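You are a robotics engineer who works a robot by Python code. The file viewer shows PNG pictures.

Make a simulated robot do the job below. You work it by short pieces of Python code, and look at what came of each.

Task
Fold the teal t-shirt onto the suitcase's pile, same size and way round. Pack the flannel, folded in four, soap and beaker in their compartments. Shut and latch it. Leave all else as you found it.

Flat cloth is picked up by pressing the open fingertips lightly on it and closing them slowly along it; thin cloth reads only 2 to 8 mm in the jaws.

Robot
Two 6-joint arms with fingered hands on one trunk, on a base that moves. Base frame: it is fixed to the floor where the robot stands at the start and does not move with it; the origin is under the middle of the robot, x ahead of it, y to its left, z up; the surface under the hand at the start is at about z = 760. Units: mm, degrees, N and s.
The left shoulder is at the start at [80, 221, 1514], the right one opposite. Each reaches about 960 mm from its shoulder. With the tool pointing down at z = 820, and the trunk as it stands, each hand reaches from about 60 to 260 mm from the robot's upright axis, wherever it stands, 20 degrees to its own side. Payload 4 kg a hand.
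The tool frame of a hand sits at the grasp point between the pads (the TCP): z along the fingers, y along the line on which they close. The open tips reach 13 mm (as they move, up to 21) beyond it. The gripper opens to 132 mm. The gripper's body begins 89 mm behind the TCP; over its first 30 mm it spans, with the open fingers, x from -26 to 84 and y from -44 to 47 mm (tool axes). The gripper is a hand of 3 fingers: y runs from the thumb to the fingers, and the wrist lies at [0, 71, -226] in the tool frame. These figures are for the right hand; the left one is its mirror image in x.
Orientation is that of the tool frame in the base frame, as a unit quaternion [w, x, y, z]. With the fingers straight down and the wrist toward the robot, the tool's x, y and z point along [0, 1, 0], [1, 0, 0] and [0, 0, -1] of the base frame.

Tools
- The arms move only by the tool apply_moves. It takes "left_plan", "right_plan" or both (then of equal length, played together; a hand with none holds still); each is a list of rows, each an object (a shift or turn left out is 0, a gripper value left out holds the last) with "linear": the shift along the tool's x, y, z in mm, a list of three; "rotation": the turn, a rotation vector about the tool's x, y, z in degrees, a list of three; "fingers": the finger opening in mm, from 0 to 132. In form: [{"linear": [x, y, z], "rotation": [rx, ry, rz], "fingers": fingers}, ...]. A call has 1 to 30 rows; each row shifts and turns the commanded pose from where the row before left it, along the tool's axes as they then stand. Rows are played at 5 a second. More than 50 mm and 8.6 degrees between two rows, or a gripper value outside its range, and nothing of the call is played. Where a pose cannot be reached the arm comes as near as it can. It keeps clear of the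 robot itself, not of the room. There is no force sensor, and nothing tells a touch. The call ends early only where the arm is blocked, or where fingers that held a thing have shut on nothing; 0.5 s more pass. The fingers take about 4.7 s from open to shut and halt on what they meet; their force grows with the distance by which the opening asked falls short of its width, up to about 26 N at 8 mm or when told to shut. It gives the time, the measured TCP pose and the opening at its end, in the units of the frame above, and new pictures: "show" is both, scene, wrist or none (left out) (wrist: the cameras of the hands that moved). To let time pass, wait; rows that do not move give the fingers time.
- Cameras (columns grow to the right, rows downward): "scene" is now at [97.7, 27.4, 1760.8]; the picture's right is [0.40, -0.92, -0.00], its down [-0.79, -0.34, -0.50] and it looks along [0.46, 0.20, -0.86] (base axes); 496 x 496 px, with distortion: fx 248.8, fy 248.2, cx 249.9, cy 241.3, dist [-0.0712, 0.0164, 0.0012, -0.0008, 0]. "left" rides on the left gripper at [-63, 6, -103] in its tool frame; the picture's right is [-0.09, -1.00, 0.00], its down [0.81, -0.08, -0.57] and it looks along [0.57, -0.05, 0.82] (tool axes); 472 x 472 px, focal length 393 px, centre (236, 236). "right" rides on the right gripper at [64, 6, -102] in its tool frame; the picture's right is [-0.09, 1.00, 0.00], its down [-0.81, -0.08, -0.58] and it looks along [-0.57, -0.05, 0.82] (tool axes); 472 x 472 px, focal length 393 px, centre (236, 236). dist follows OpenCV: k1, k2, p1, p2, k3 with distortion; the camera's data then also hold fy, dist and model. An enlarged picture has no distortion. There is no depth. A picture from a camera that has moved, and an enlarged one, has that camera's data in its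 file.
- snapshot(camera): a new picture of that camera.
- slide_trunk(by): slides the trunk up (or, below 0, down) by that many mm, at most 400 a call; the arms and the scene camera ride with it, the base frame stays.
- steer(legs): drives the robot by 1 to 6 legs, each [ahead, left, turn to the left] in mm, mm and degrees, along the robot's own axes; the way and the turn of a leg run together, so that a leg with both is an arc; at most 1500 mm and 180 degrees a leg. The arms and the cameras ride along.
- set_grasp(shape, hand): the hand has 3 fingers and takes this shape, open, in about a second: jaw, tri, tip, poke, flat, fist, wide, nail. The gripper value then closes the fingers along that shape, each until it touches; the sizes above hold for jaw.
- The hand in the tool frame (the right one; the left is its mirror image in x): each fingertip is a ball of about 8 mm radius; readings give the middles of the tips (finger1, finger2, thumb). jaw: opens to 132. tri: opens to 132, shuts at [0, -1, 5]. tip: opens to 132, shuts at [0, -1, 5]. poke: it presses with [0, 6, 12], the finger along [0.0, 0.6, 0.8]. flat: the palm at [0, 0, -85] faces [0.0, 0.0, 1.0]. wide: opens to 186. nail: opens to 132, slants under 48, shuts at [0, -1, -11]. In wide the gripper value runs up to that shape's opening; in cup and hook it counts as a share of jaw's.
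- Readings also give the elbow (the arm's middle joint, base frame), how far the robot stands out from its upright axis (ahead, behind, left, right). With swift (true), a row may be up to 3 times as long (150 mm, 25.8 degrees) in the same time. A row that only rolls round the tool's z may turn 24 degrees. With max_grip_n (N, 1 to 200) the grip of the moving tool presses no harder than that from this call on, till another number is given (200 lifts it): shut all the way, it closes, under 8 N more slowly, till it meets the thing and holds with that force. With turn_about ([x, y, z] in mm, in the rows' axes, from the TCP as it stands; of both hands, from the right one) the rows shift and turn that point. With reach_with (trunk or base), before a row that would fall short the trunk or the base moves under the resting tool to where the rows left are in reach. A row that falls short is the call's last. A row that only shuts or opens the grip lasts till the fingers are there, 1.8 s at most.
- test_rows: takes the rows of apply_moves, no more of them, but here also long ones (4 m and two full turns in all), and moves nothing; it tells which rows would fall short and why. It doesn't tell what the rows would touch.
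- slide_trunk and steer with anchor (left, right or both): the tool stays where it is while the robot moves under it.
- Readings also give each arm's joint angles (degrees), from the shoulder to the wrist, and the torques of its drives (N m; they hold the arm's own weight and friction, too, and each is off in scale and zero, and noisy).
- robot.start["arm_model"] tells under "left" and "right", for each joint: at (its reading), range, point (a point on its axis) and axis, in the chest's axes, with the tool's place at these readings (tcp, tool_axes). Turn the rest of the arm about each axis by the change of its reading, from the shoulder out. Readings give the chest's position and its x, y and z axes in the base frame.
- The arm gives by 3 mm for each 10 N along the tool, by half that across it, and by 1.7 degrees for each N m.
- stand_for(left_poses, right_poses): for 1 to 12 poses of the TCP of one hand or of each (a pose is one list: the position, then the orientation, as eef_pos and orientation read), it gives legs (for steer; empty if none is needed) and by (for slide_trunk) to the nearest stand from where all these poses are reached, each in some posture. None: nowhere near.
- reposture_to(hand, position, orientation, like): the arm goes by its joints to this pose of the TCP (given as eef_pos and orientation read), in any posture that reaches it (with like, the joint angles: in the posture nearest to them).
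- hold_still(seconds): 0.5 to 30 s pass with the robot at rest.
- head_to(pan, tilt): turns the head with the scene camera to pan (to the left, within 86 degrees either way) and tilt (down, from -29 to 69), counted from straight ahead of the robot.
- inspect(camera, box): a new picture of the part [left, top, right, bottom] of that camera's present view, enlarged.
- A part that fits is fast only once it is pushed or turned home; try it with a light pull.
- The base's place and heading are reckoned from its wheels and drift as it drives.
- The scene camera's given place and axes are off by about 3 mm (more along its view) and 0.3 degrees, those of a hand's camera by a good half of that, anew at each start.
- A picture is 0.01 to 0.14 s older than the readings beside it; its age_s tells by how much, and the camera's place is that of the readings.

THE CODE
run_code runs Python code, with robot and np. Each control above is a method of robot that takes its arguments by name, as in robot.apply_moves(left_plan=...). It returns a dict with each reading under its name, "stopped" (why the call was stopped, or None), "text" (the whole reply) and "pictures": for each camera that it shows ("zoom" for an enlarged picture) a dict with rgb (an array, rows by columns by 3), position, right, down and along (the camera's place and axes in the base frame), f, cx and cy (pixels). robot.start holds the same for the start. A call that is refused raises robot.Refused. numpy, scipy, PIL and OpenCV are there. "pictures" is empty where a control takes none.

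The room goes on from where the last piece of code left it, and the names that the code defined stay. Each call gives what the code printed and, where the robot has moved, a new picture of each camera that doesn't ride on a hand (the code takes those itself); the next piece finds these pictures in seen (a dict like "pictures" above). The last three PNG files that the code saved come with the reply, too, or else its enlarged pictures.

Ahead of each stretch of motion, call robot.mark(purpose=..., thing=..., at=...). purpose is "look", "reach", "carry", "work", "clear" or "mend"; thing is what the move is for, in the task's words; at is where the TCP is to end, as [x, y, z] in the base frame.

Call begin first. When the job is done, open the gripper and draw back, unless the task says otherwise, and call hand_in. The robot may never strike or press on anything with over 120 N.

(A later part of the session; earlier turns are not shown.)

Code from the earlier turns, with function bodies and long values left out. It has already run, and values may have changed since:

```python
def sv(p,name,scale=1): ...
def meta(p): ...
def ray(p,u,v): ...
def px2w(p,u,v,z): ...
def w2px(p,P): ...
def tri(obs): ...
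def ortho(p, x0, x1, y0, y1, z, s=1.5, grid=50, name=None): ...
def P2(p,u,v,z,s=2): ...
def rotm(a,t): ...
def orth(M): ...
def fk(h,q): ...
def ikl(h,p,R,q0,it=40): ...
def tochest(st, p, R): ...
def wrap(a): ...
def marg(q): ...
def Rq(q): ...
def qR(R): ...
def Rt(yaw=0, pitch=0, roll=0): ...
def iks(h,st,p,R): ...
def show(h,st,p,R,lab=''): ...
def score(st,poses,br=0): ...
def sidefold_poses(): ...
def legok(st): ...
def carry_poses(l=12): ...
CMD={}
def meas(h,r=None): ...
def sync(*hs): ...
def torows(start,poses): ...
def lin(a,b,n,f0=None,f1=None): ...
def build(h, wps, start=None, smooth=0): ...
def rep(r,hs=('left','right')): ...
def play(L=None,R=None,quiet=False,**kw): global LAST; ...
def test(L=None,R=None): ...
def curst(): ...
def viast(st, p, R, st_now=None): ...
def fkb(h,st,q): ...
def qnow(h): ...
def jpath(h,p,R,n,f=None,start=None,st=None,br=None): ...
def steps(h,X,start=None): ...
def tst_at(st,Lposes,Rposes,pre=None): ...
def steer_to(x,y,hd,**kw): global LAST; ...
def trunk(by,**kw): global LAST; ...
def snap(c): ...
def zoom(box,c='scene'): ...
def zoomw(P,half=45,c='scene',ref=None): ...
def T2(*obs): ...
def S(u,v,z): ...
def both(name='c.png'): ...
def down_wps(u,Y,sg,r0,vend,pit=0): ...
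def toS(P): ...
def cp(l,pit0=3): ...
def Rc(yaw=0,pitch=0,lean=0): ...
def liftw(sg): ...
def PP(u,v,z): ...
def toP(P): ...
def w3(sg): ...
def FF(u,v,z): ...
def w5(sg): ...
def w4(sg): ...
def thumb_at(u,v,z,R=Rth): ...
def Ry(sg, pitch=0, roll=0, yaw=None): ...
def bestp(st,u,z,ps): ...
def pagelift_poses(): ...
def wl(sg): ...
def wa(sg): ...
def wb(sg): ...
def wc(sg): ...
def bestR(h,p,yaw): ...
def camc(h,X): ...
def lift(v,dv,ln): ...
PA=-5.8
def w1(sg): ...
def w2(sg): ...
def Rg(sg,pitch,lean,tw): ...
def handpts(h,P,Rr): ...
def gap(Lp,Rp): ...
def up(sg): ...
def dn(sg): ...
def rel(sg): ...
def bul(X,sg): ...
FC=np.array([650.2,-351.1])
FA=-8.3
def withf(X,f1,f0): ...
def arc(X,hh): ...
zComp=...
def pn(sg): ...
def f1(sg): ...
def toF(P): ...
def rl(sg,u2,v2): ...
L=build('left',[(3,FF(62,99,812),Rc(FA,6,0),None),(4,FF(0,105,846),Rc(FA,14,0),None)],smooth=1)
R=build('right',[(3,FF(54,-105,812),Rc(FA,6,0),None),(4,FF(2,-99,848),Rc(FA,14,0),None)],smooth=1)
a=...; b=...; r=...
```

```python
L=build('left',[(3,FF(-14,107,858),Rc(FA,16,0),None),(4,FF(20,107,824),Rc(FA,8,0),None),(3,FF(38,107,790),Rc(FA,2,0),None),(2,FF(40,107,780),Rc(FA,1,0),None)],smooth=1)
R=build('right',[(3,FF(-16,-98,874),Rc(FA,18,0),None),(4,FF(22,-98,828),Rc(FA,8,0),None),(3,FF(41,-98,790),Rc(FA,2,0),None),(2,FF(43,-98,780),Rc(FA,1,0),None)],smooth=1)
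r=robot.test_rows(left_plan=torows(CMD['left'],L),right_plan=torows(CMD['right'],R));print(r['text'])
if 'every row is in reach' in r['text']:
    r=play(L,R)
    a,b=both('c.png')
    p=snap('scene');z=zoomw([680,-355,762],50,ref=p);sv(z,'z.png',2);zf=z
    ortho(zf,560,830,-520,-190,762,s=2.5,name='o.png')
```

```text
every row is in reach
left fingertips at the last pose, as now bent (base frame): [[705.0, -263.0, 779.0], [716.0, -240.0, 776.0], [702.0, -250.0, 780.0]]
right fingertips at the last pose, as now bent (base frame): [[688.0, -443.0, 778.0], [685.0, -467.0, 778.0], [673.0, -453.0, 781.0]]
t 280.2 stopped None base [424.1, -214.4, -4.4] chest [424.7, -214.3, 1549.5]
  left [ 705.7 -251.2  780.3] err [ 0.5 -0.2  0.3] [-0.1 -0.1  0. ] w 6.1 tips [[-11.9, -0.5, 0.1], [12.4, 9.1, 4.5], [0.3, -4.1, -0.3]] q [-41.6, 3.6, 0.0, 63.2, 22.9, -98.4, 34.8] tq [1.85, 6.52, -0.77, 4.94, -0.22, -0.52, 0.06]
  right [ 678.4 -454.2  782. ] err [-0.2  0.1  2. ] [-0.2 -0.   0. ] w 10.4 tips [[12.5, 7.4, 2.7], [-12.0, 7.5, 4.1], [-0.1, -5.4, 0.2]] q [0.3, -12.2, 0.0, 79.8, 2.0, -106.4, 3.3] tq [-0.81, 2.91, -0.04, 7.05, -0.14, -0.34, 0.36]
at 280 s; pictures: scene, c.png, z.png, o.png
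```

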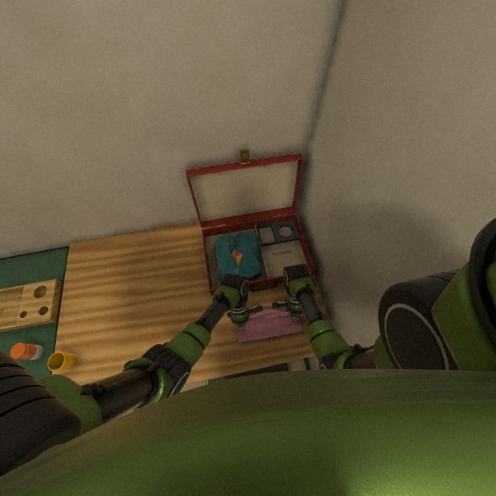

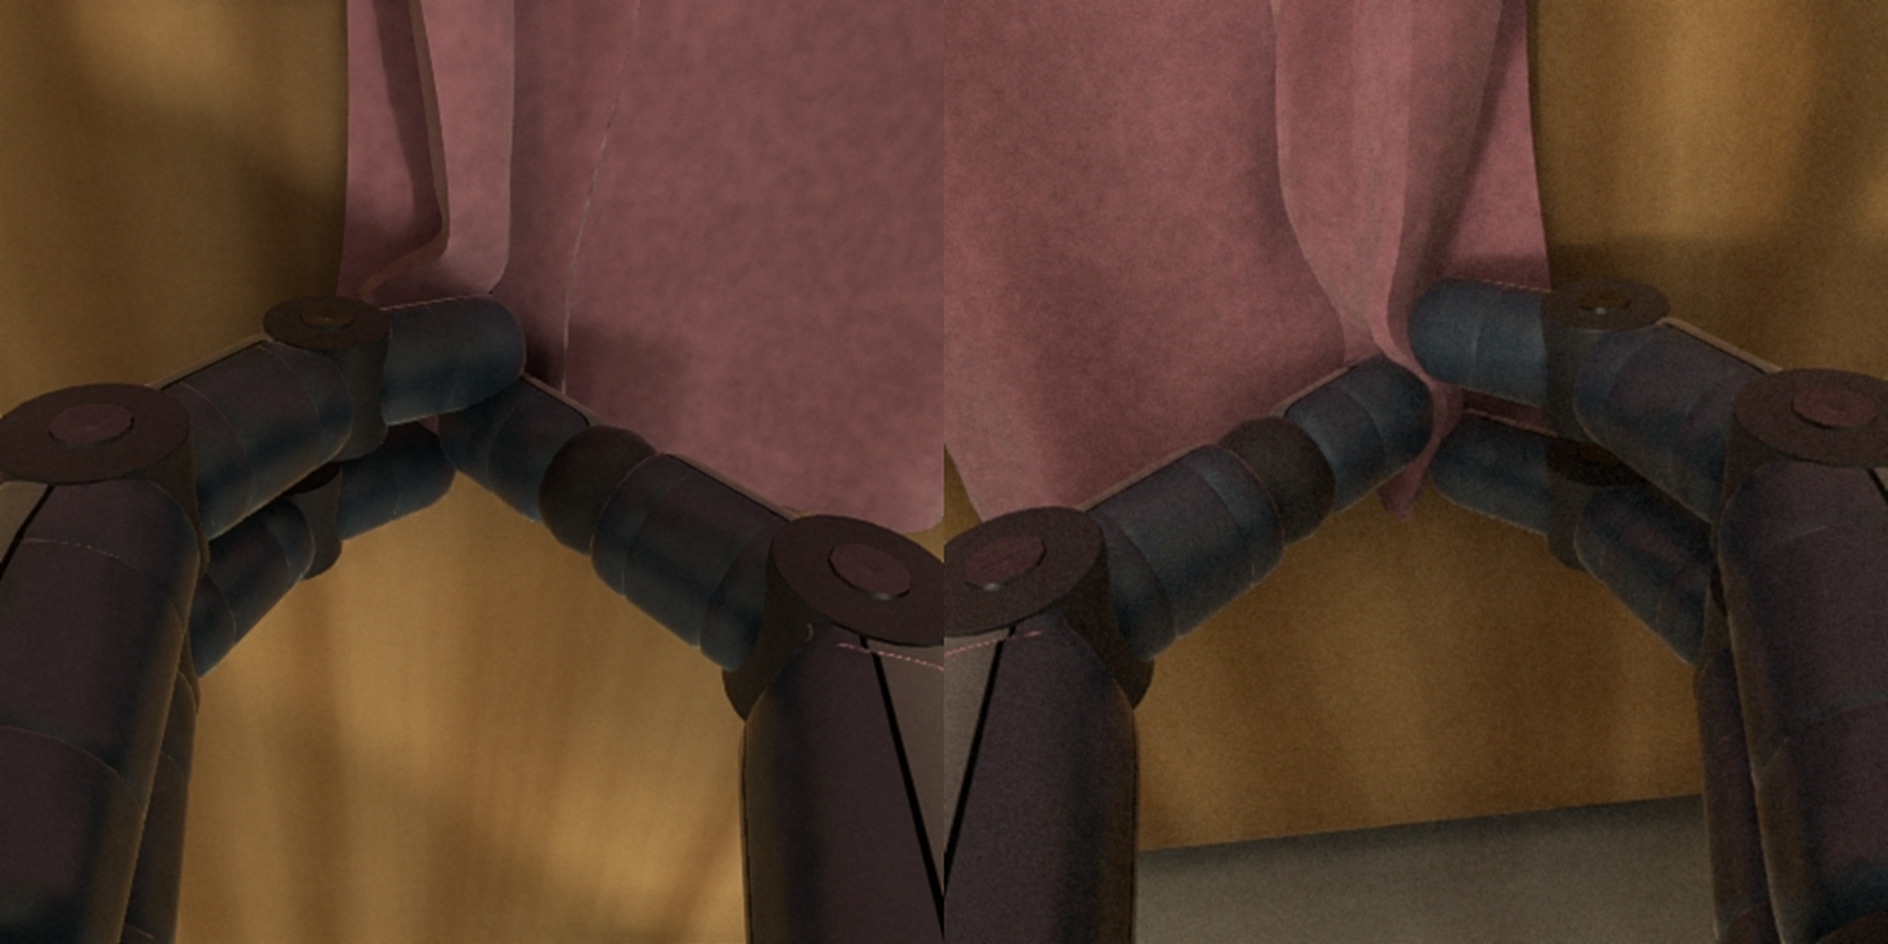

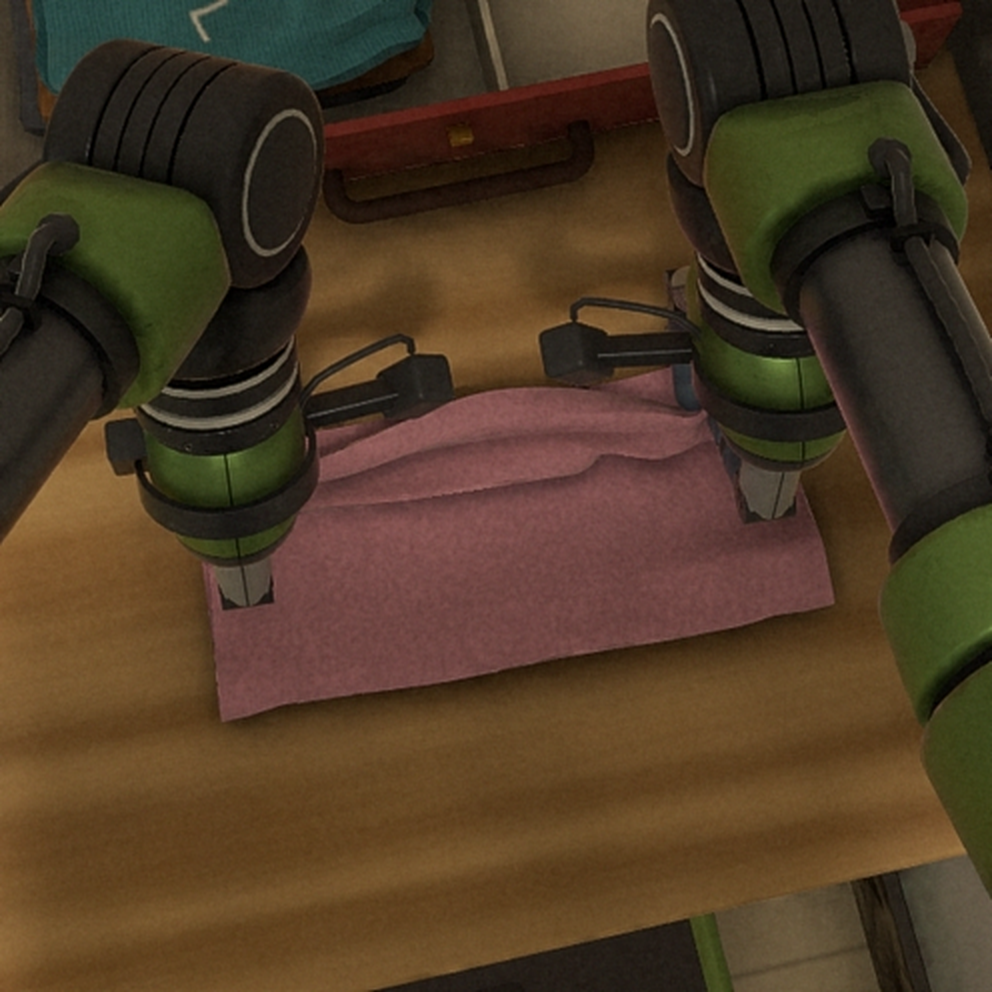

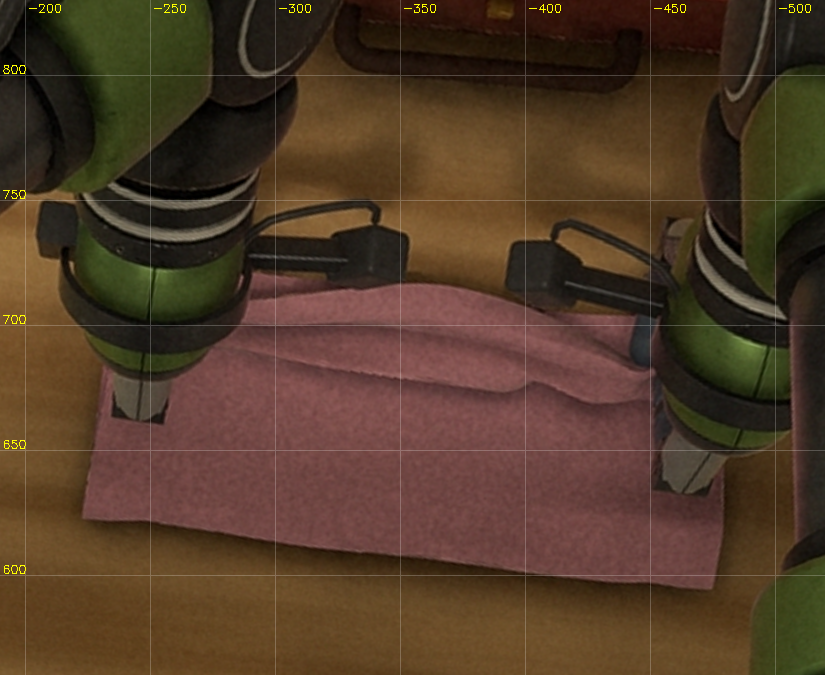

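```python
def r2(u,v): return [(4,FF(u+11,v,780),None,24),(2,FF(u+26,v,783),None,24),(2,FF(u+28,v,818),Rc(FA,8,0),28)]
L=build('left',r2(40,107));R=build('right',r2(43,-98))
st=curst()
L2=[(a_,b_,28) for a_,b_,_ in jpath('left',np.array([690,-20,930.]),Rt(40,25,0),14,start=L[-1][:2])]
R2=[(a_,b_,36) for a_,b_,_ in arc(jpath('right',FF(14,2,835),Ry(1,6,0,FA),14,start=R[-1][:2]),10)]
print(steps('left',L+L2),steps('right',R+R2),[gap(l_,r_)[0] for l_,r_ in zip(L+L2,R+R2)])
print([round(marg(iks('right',st,x[0],x[1])[0])) for x in R2],[round(marg(iks('left',st,x[0],x[1])[0])) for x in L2])
print([np.round(x[0]).tolist() for x in R2[::3]],[np.round(x[0]).tolist() for x in L2[::3]])
r=robot.test_rows(left_plan=torows(CMD['left'],L+L2),right_plan=torows(CMD['right'],R+R2));print(r['text'])
```

```text
(np.float64(24.0), np.float64(3.7)) (np.float64(17.5), np.float64(6.5)) [29, 29, 29, 29, 29, 29, 29, 29, 46, 66, 85, 105, 124, 138, 140, 140, 140, 138, 136, 134, 132, 130]
[7, 7, 7, 7, 7, 7, 7, 7, 8, 8, 8, 9, 9, 10] [14, 15, 15, 15, 16, 16, 17, 17, 18, 18, 18, 19, 19, 20]
[[706.0, -449.0, 821.0], [701.0, -422.0, 828.0], [693.0, -397.0, 833.0], [681.0, -375.0, 835.0], [669.0, -357.0, 835.0]] [[740.0, -232.0, 819.0], [748.0, -166.0, 829.0], [741.0, -108.0, 849.0], [722.0, -62.0, 878.0], [698.0, -29.0, 916.0]]
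left hand would fall short: row 22 (row 22: the arm would meet the robot's body; short by 11.0 mm and 2.0 degrees; the last pose is in reach with the trunk moved by -700.0 mm; with reach_with the robot looks for a place from which the rows are in reach)
left fingertips at the last pose, as now bent (base frame): [[698.0, -29.0, 932.0], [691.0, -5.0, 926.0], [688.0, -22.0, 929.0]]
right fingertips at the last pose, as now bent (base frame): [[654.0, -343.0, 832.0], [678.0, -345.0, 834.0], [664.0, -357.0, 836.0]]
at 280 s; pictures: scene
```

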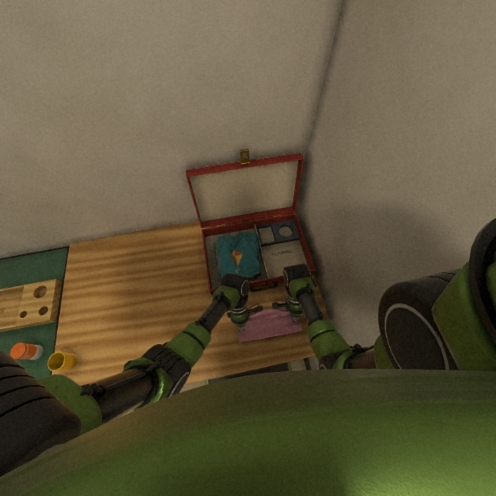

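```python
L2=[(a_,b_,28) for a_,b_,_ in arc(jpath('left',np.array([770,20,900.]),Rc(35,22,0),14,start=L[-1][:2]),15)]
print([np.round(x[0]).tolist() for x in L2[::2]],steps('left',L+L2))
r=robot.test_rows(left_plan=torows(CMD['left'],L+L2),right_plan=torows(CMD['right'],R+R2));print(r['text'])
if 'every row is in reach' in r['text']:
    robot.mark(purpose='reach',thing='flannel',at=[float(v) for v in FF(14,2,775)])
    r=play(L+L2,R+R2)
    a,b=both('c.png')
    p=snap('scene');z=zoomw([680,-355,762],50,ref=p);sv(z,'z.png',2);zf=z
    ortho(zf,560,830,-520,-190,764,s=2.5,name='o.png')
```

```text
[[746.0, -236.0, 825.0], [766.0, -197.0, 839.0], [781.0, -156.0, 852.0], [789.0, -115.0, 865.0], [790.0, -74.0, 876.0], [786.0, -35.0, 885.0], [777.0, 2.0, 895.0]] (np.float64(23.6), np.float64(3.5))
every row is in reach
left fingertips at the last pose, as now bent (base frame): [[777.0, 11.0, 899.0], [771.0, 36.0, 900.0], [767.0, 18.0, 898.0]]
right fingertips at the last pose, as now bent (base frame): [[654.0, -343.0, 832.0], [678.0, -345.0, 834.0], [664.0, -357.0, 836.0]]
t 285.8 stopped None base [424.1, -214.4, -4.4] chest [424.0, -213.5, 1549.4]
  left [769.8  20.3 899.6] err [-0.2  0.3 -0.4] [ 0.  -0.1  0.1] w 28.5 tips [[-12.6, 22.1, 5.7], [11.3, 21.9, 5.2], [0.3, -22.9, 3.6]] q [6.9, -22.3, 0.0, 109.9, 9.9, -102.5, 33.7] tq [0.82, 0.46, -0.7, 6.98, 0.11, -0.23, -0.09]
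  right [ 664.4 -351.3  836.1] err [ 0.1 -0.2  1.1] [-0.1  0.   0. ] w 35.1 tips [[12.1, 25.5, 6.1], [-11.8, 26.9, 5.7], [0.3, -26.4, 4.0]] q [-49.1, -19.5, 0.0, 94.9, -28.0, -104.9, -35.1] tq [0.05, 1.05, -0.29, 8.77, -0.44, -0.17, 0.1]
at 286 s; pictures: scene, c.png, z.png, o.png
```

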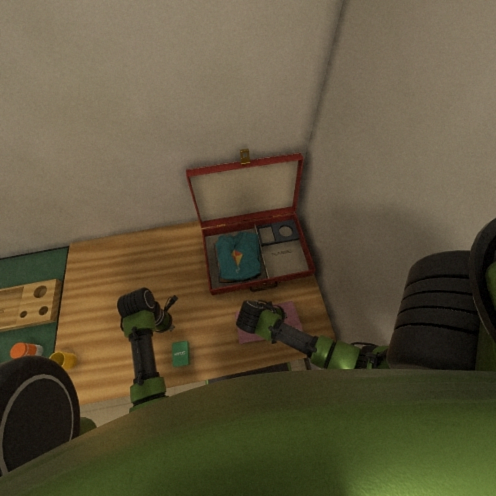

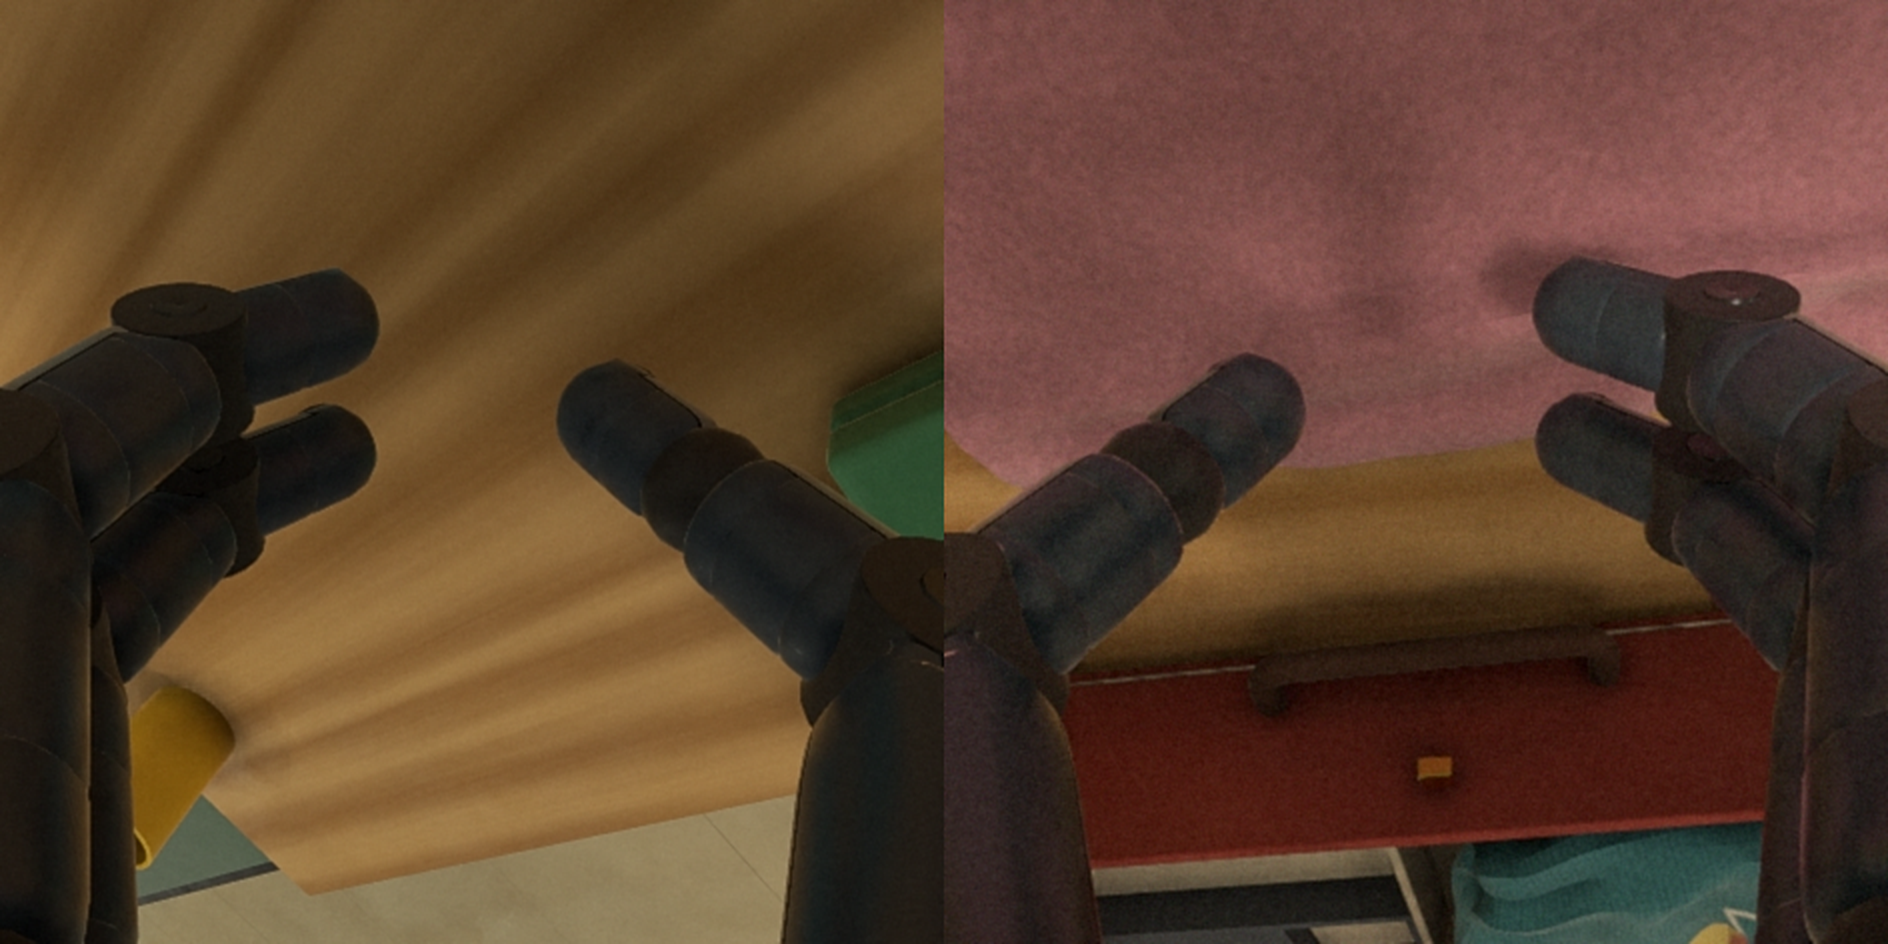

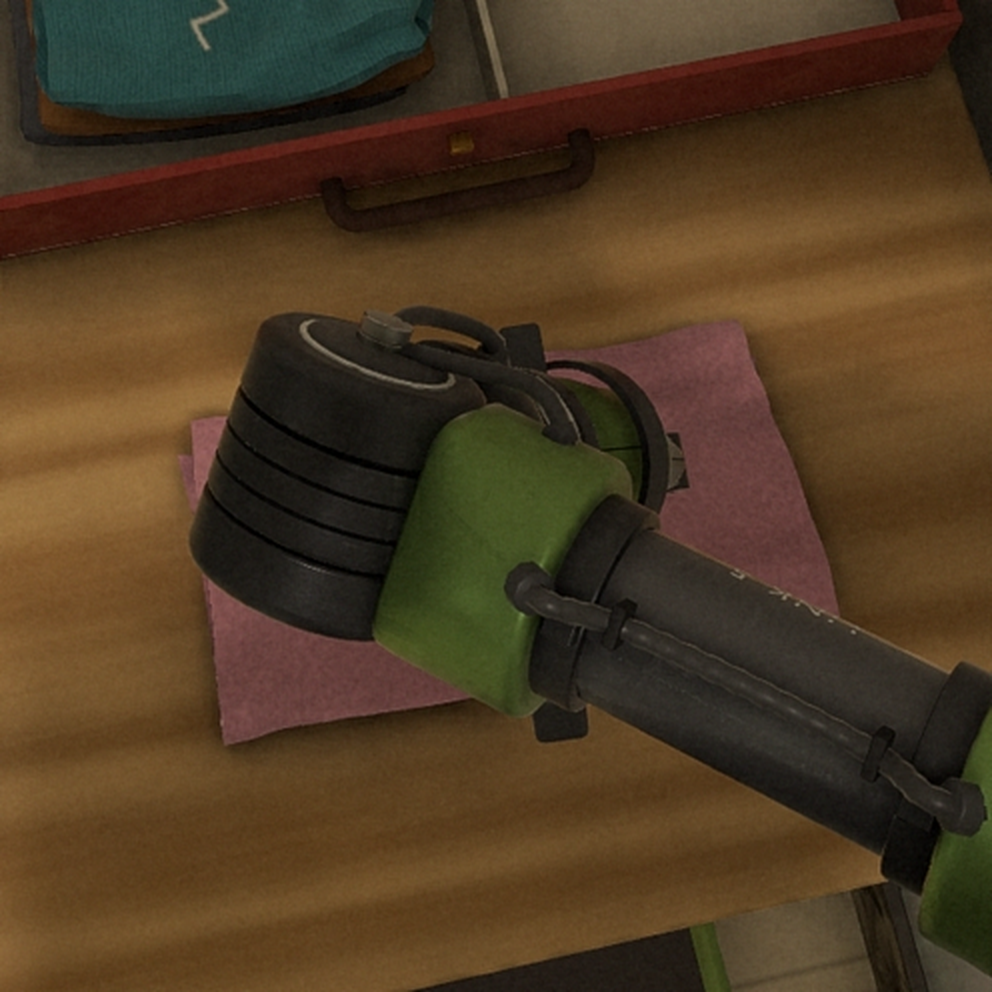

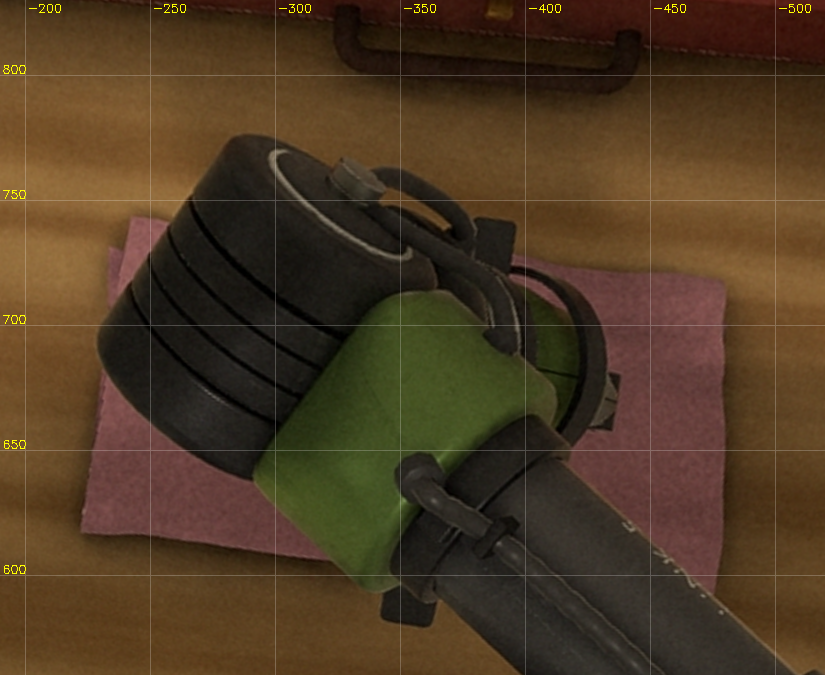

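```python
for lab,uv,z_ in [('floor FL',(290,468),767),('floor FR',(732,390),767),('front in L',(372,833),830),('front in R',(905,729),830),('div near',(366,836),810),('div far',(210,202),810),('right in far',(680,88),830),('foam near L',(280,446),797),('foam near R',(735,366),797),
   ('soap hole',(249,237),797),('',(401,212),797),('',(456,400),797),('',(294,430),797),('beaker hole',(490,275),797),('',(654,278),797),('',(565,209),797),('',(580,349),797)]:
    P=P2(zComp,*uv,z_);print(lab,np.round(P,1),toP(P))
PF=FF(17,-10.5,0);YF=-5.5
def at(P,z_): return np.array([P[0],P[1],z_],float)
R=build('right',[(3,at(PF,790),Ry(1,1,0,YF),30),(2,at(PF,778),Ry(1,0,1,YF),30),(1,at(PF,774),None,30),(7,at(PF,773.2),None,0),(2,None,None,0)])
r=robot.test_rows(right_plan=torows(CMD['right'],R));print(r['text'])
if 'every row is in reach' in r['text']:
    r=play(None,R)
    b=snap('right');sv(b,'a.png',2)
    p=snap('scene');z=zoomw([680,-355,762],50,ref=p);sv(z,'z.png',2);zf=z
    ortho(zf,560,830,-520,-190,764,s=2.5,name='o.png')
```

```text
floor FL [ 994.4 -434.5  767. ] [ 149.7 -124. ]
floor FR [ 977. -615.  767.] [ 150.6 -305.3]
front in L [ 821.6 -405.9  830. ] [ -25.1 -113.1]
front in R [ 804.2 -599.2  830. ] [ -22.9 -307.1]
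div near [ 827.5 -407.1  810. ] [ -19.1 -113.6]
div far [1096.1 -432.   810. ] [ 250.7 -111.3]
right in far [1081.8 -623.1  830. ] [ 255.7 -302.8]
foam near L [ 990.5 -427.9  797. ] [ 145.2 -117.8]
foam near R [ 973.1 -609.   797. ] [ 146.2 -299.8]
soap hole [1083.6 -444.7  797. ] [ 239.5 -125.2]
 [1077.3 -506.8  797. ] [ 239.5 -187.6]
 [ 990.1 -499.5  797. ] [ 152.  -189.1]
 [ 995.6 -435.2  797. ] [ 151.  -124.6]
beaker hole [1039.4 -531.2  797. ] [ 204.2 -215.7]
 [1019.4 -593.2  797. ] [ 190.6 -279.3]
 [1059.8 -570.5  797. ] [ 228.5 -252.7]
 [ 997.6 -553.6  797. ] [ 164.9 -242.2]
every row is in reach
right fingertips at the last pose, as now bent (base frame): [[656.0, -337.0, 769.0], [680.0, -339.0, 770.0], [663.0, -391.0, 770.0]]
t 290.0 stopped None base [424.1, -214.4, -4.4] chest [423.8, -213.0, 1549.4]
  right [ 666.  -363.2  777. ] err [0.5 0.7 3.8] [0.1 0.  0.2] w 13.1 tips [[12.5, 10.0, 3.3], [-12.0, 10.1, 2.7], [0.5, -7.6, -0.1]] q [-42.0, -15.3, 0.0, 81.3, -27.6, -94.1, -42.4] tq [-0.25, -0.53, -0.04, 5.48, -0.01, -0.19, 0.09]
at 290 s; pictures: scene, a.png, z.png, o.png
```

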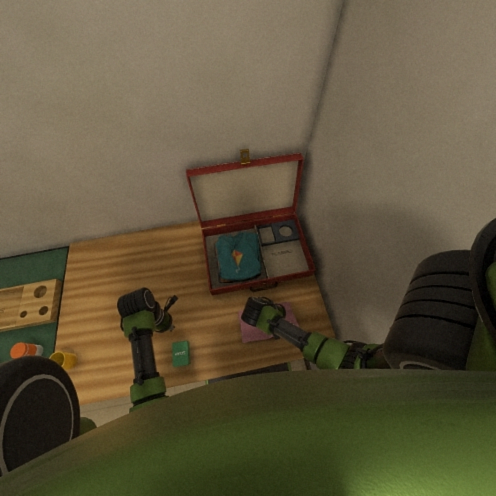

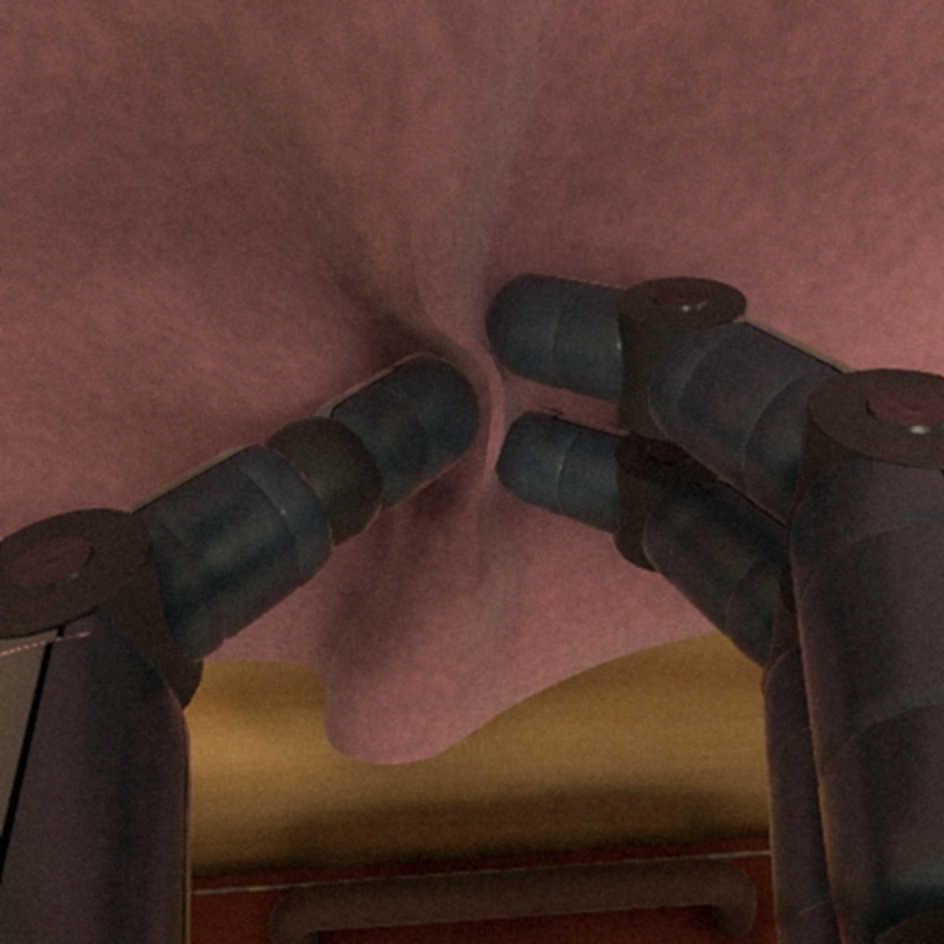

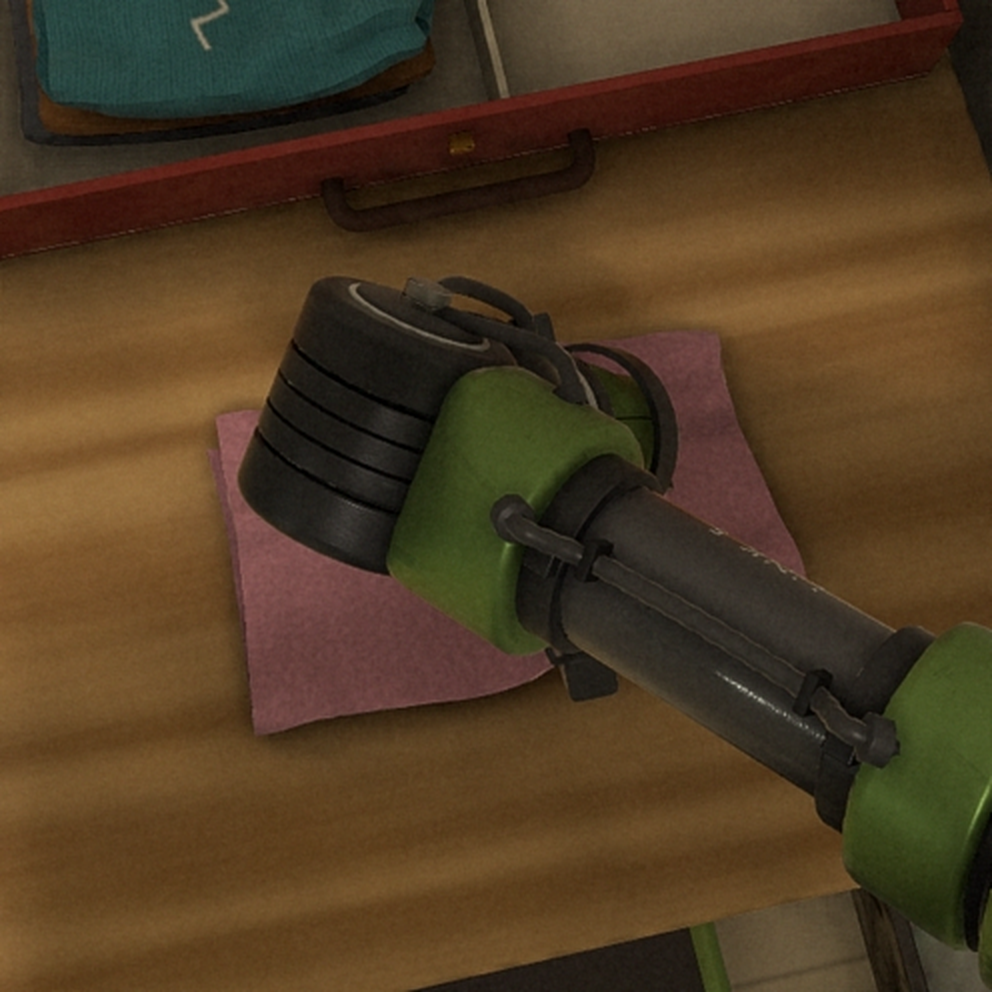

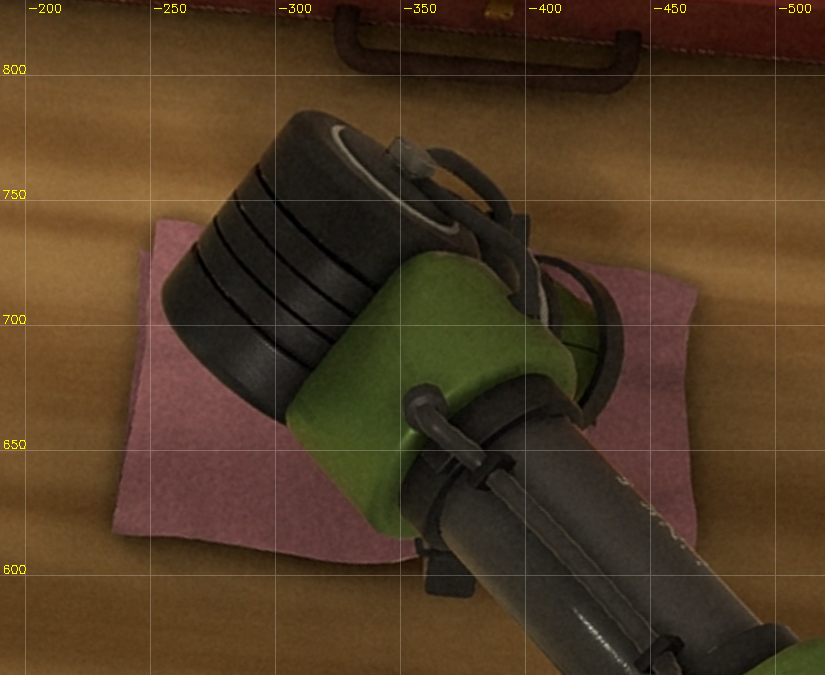

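```python
R=build('right',[(3,at(PF,825),Ry(1,6,0,YF),None),(4,at(PF,915)+[14,-8,0],Ry(1,15,-2,YF),None),(4,np.array([755,-430,985.]),Ry(1,20,-6,YF),None),(6,PP(58,-255,975),Ry(1,8,-12,PA),None),(4,PP(60,-272,918),Ry(1,4,-14,PA),None)],smooth=2)
st=curst();print(steps('right',R),[round(marg(iks('right',st,x[0],x[1])[0])) for x in R])
r=robot.test_rows(right_plan=torows(CMD['right'],R));print(r['text'])
if 'every row is in reach' in r['text']:
    robot.mark(purpose='carry',thing='flannel',at=[float(v) for v in PP(61,-155,797)])
    r=play(None,R)
    b=snap('right');sv(b,'a.png',2)
    p=snap('scene');z=zoomw(PP(61,-230,830),42,ref=p);sv(z,'z.png',2);zf=z
```

```text
(np.float64(30.8), np.float64(2.3)) [18, 16, 14, 11, 9, 7, 6, 5, 7, 9, 11, 13, 16, 18, 19, 20, 21, 23, 24, 25, 26]
every row is in reach
right fingertips at the last pose, as now bent (base frame): [[880.0, -562.0, 913.0], [904.0, -564.0, 915.0], [890.0, -580.0, 922.0]]
t 294.9 stopped None base [424.1, -214.4, -4.4] chest [425.1, -213.8, 1549.4]
  right [ 891.6 -572.5  919. ] err [1.4 0.2 1. ] [ 0.2 -0.1  0.1] w 11.8 tips [[11.2, 9.7, 3.9], [-11.7, 8.7, 2.9], [0.1, -6.9, 0.0]] q [-3.4, 3.7, 0.0, 83.2, -54.0, -88.7, -82.2] tq [0.24, 9.89, -0.07, 10.68, -0.8, 0.14, 0.15]
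at 295 s; pictures: scene, a.png, z.png
```

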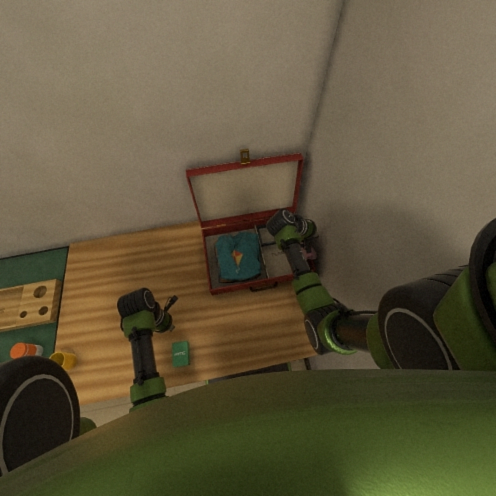

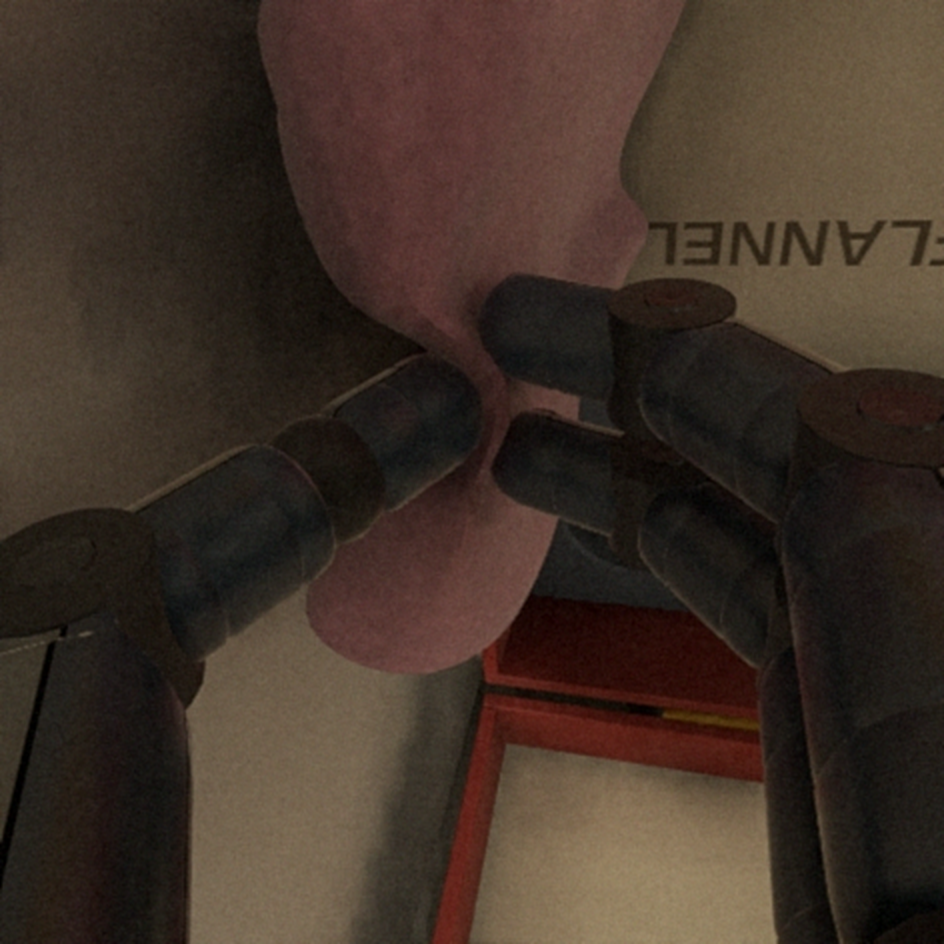

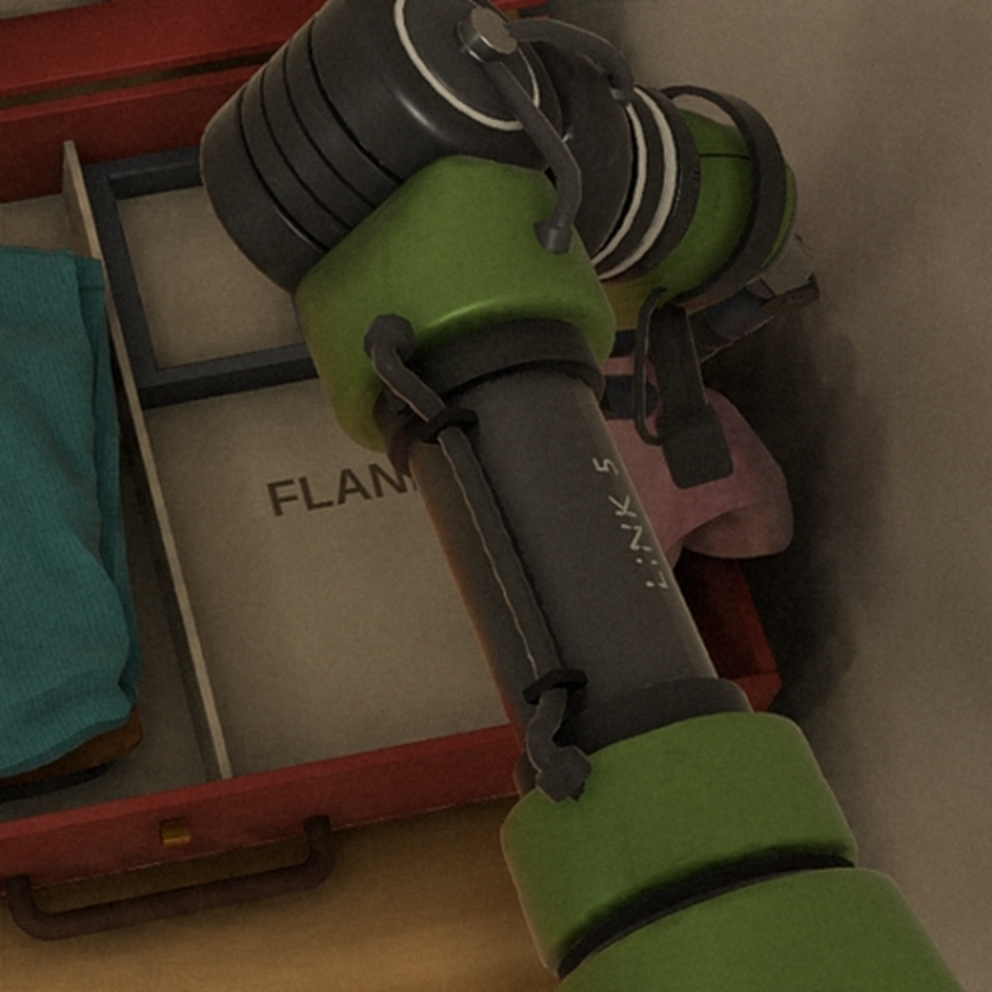

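```python
T0=meas('right')[0]
for uv in [(645,235),(622,175),(685,2),(260,30),(300,220),(420,672),(310,610)]:
    o,d_=ray(b,(uv[0]+.5)/2-.5,(uv[1]+.5)/2-.5);d_=d_/np.linalg.norm(d_)
    print(uv,[(toP(o+d_*(z_-o[2])/d_[2]).tolist(),z_,round(np.linalg.norm(o+d_*(z_-o[2])/d_[2]-T0))) for z_ in (890,850,820,800)])
for uv in [(792,520),(760,555),(690,545)]:
    print(uv,[(toP(P2(zf,*uv,z_)).tolist(),z_) for z_ in (880,850,830,810)])
# room wall
print('corner line',[np.round(P2(zComp,*uv,760)) for uv in [(905,790),(975,990)]],[toP(P2(zComp,*uv,760)) for uv in [(905,790),(975,990)]])
r_=robot.snapshot(camera='left')['pictures']['left'];print(r_['along'])
```

```text
(645, 235) [([44.1, -249.2], 890, 41), ([61.0, -251.1], 850, 72), ([73.7, -252.6], 820, 102), ([82.2, -253.6], 800, 122)]
(622, 175) [([34.7, -253.0], 890, 44), ([48.5, -256.2], 850, 72), ([58.9, -258.7], 820, 100), ([65.8, -260.3], 800, 120)]
(685, 2) [([12.2, -245.5], 890, 63), ([18.7, -246.2], 850, 85), ([23.6, -246.8], 820, 109), ([26.9, -247.2], 800, 126)]
(260, 30) [([12.5, -307.3], 890, 67), ([19.1, -328.3], 850, 99), ([24.0, -344.1], 820, 128), ([27.3, -354.6], 800, 149)]
(300, 220) [([41.8, -308.0], 890, 50), ([58.0, -329.3], 850, 90), ([70.1, -345.3], 820, 124), ([78.2, -355.9], 800, 147)]
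(420, 672) [([169.1, -303.9], 890, 116), ([227.1, -323.9], 850, 187), ([270.6, -338.8], 820, 241), ([299.6, -348.8], 800, 277)]
(310, 610) [([148.5, -331.8], 890, 110), ([199.7, -360.9], 850, 178), ([238.1, -382.7], 820, 231), ([263.7, -397.2], 800, 266)]
(792, 520) [([11.5, -316.4], 880), ([23.3, -327.7], 850), ([31.1, -335.2], 830), ([38.9, -342.7], 810)]
(760, 555) [([1.0, -301.5], 880), ([12.4, -312.3], 850), ([19.9, -319.5], 830), ([27.5, -326.7], 810)]
(690, 545) [([9.1, -279.0], 880), ([20.7, -289.1], 850), ([28.5, -295.8], 830), ([36.3, -302.5], 810)]
corner line [array([ 803., -616.,  760.]), array([ 724., -609.,  760.])] [array([ -22.9, -323.8]), array([-101.4, -325.2])]
[-0.1  0.6 -0.8]
at 295 s; pictures: none, as the robot has not moved
```

```python
R=build('right',[(3,PP(60,-283,895),Ry(1,2,-20,PA),None),(2,PP(60,-256,886),Ry(1,2,-20,PA),None),(7,PP(60,-172,812),Ry(1,1,-10,PA),None),(3,PP(60,-154,799),Ry(1,1,-3,PA),None)])
st=curst();print(steps('right',R),[round(marg(iks('right',st,x[0],x[1])[0])) for x in R])
r=robot.test_rows(right_plan=torows(CMD['right'],R));print(r['text'])
if 'every row is in reach' in r['text']:
    r=play(None,R)
    b=snap('right');sv(b,'a.png',2)
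    p=snap('scene');z=zoomw(PP(61,-210,800),38,ref=p);sv(z,'z.png',2);zf=z
    ortho(zf,780,1100,-640,-380,772,s=3,name='o.png')
```

```text
(np.float64(16.0), np.float64(2.3)) [26, 26, 26, 25, 24, 24, 25, 25, 26, 27, 28, 29, 30, 32, 33]
every row is in reach
right fingertips at the last pose, as now bent (base frame): [[891.0, -445.0, 797.0], [915.0, -447.0, 797.0], [902.0, -462.0, 801.0]]
t 298.6 stopped None base [424.1, -214.4, -4.4] chest [425.5, -213.3, 1549.4]
  right [ 903.2 -454.5  800.5] err [1.1 0.8 1.5] [-0.   0.1  0.2] w 11.6 tips [[11.2, 9.7, 3.9], [-11.7, 8.7, 2.9], [0.1, -6.9, 0.0]] q [-13.9, 14.2, 0.0, 52.0, -42.1, -81.6, -62.5] tq [-0.08, 12.42, -0.14, 8.99, -0.33, -0.1, 0.11]
at 299 s; pictures: scene, a.png, z.png, o.png
```

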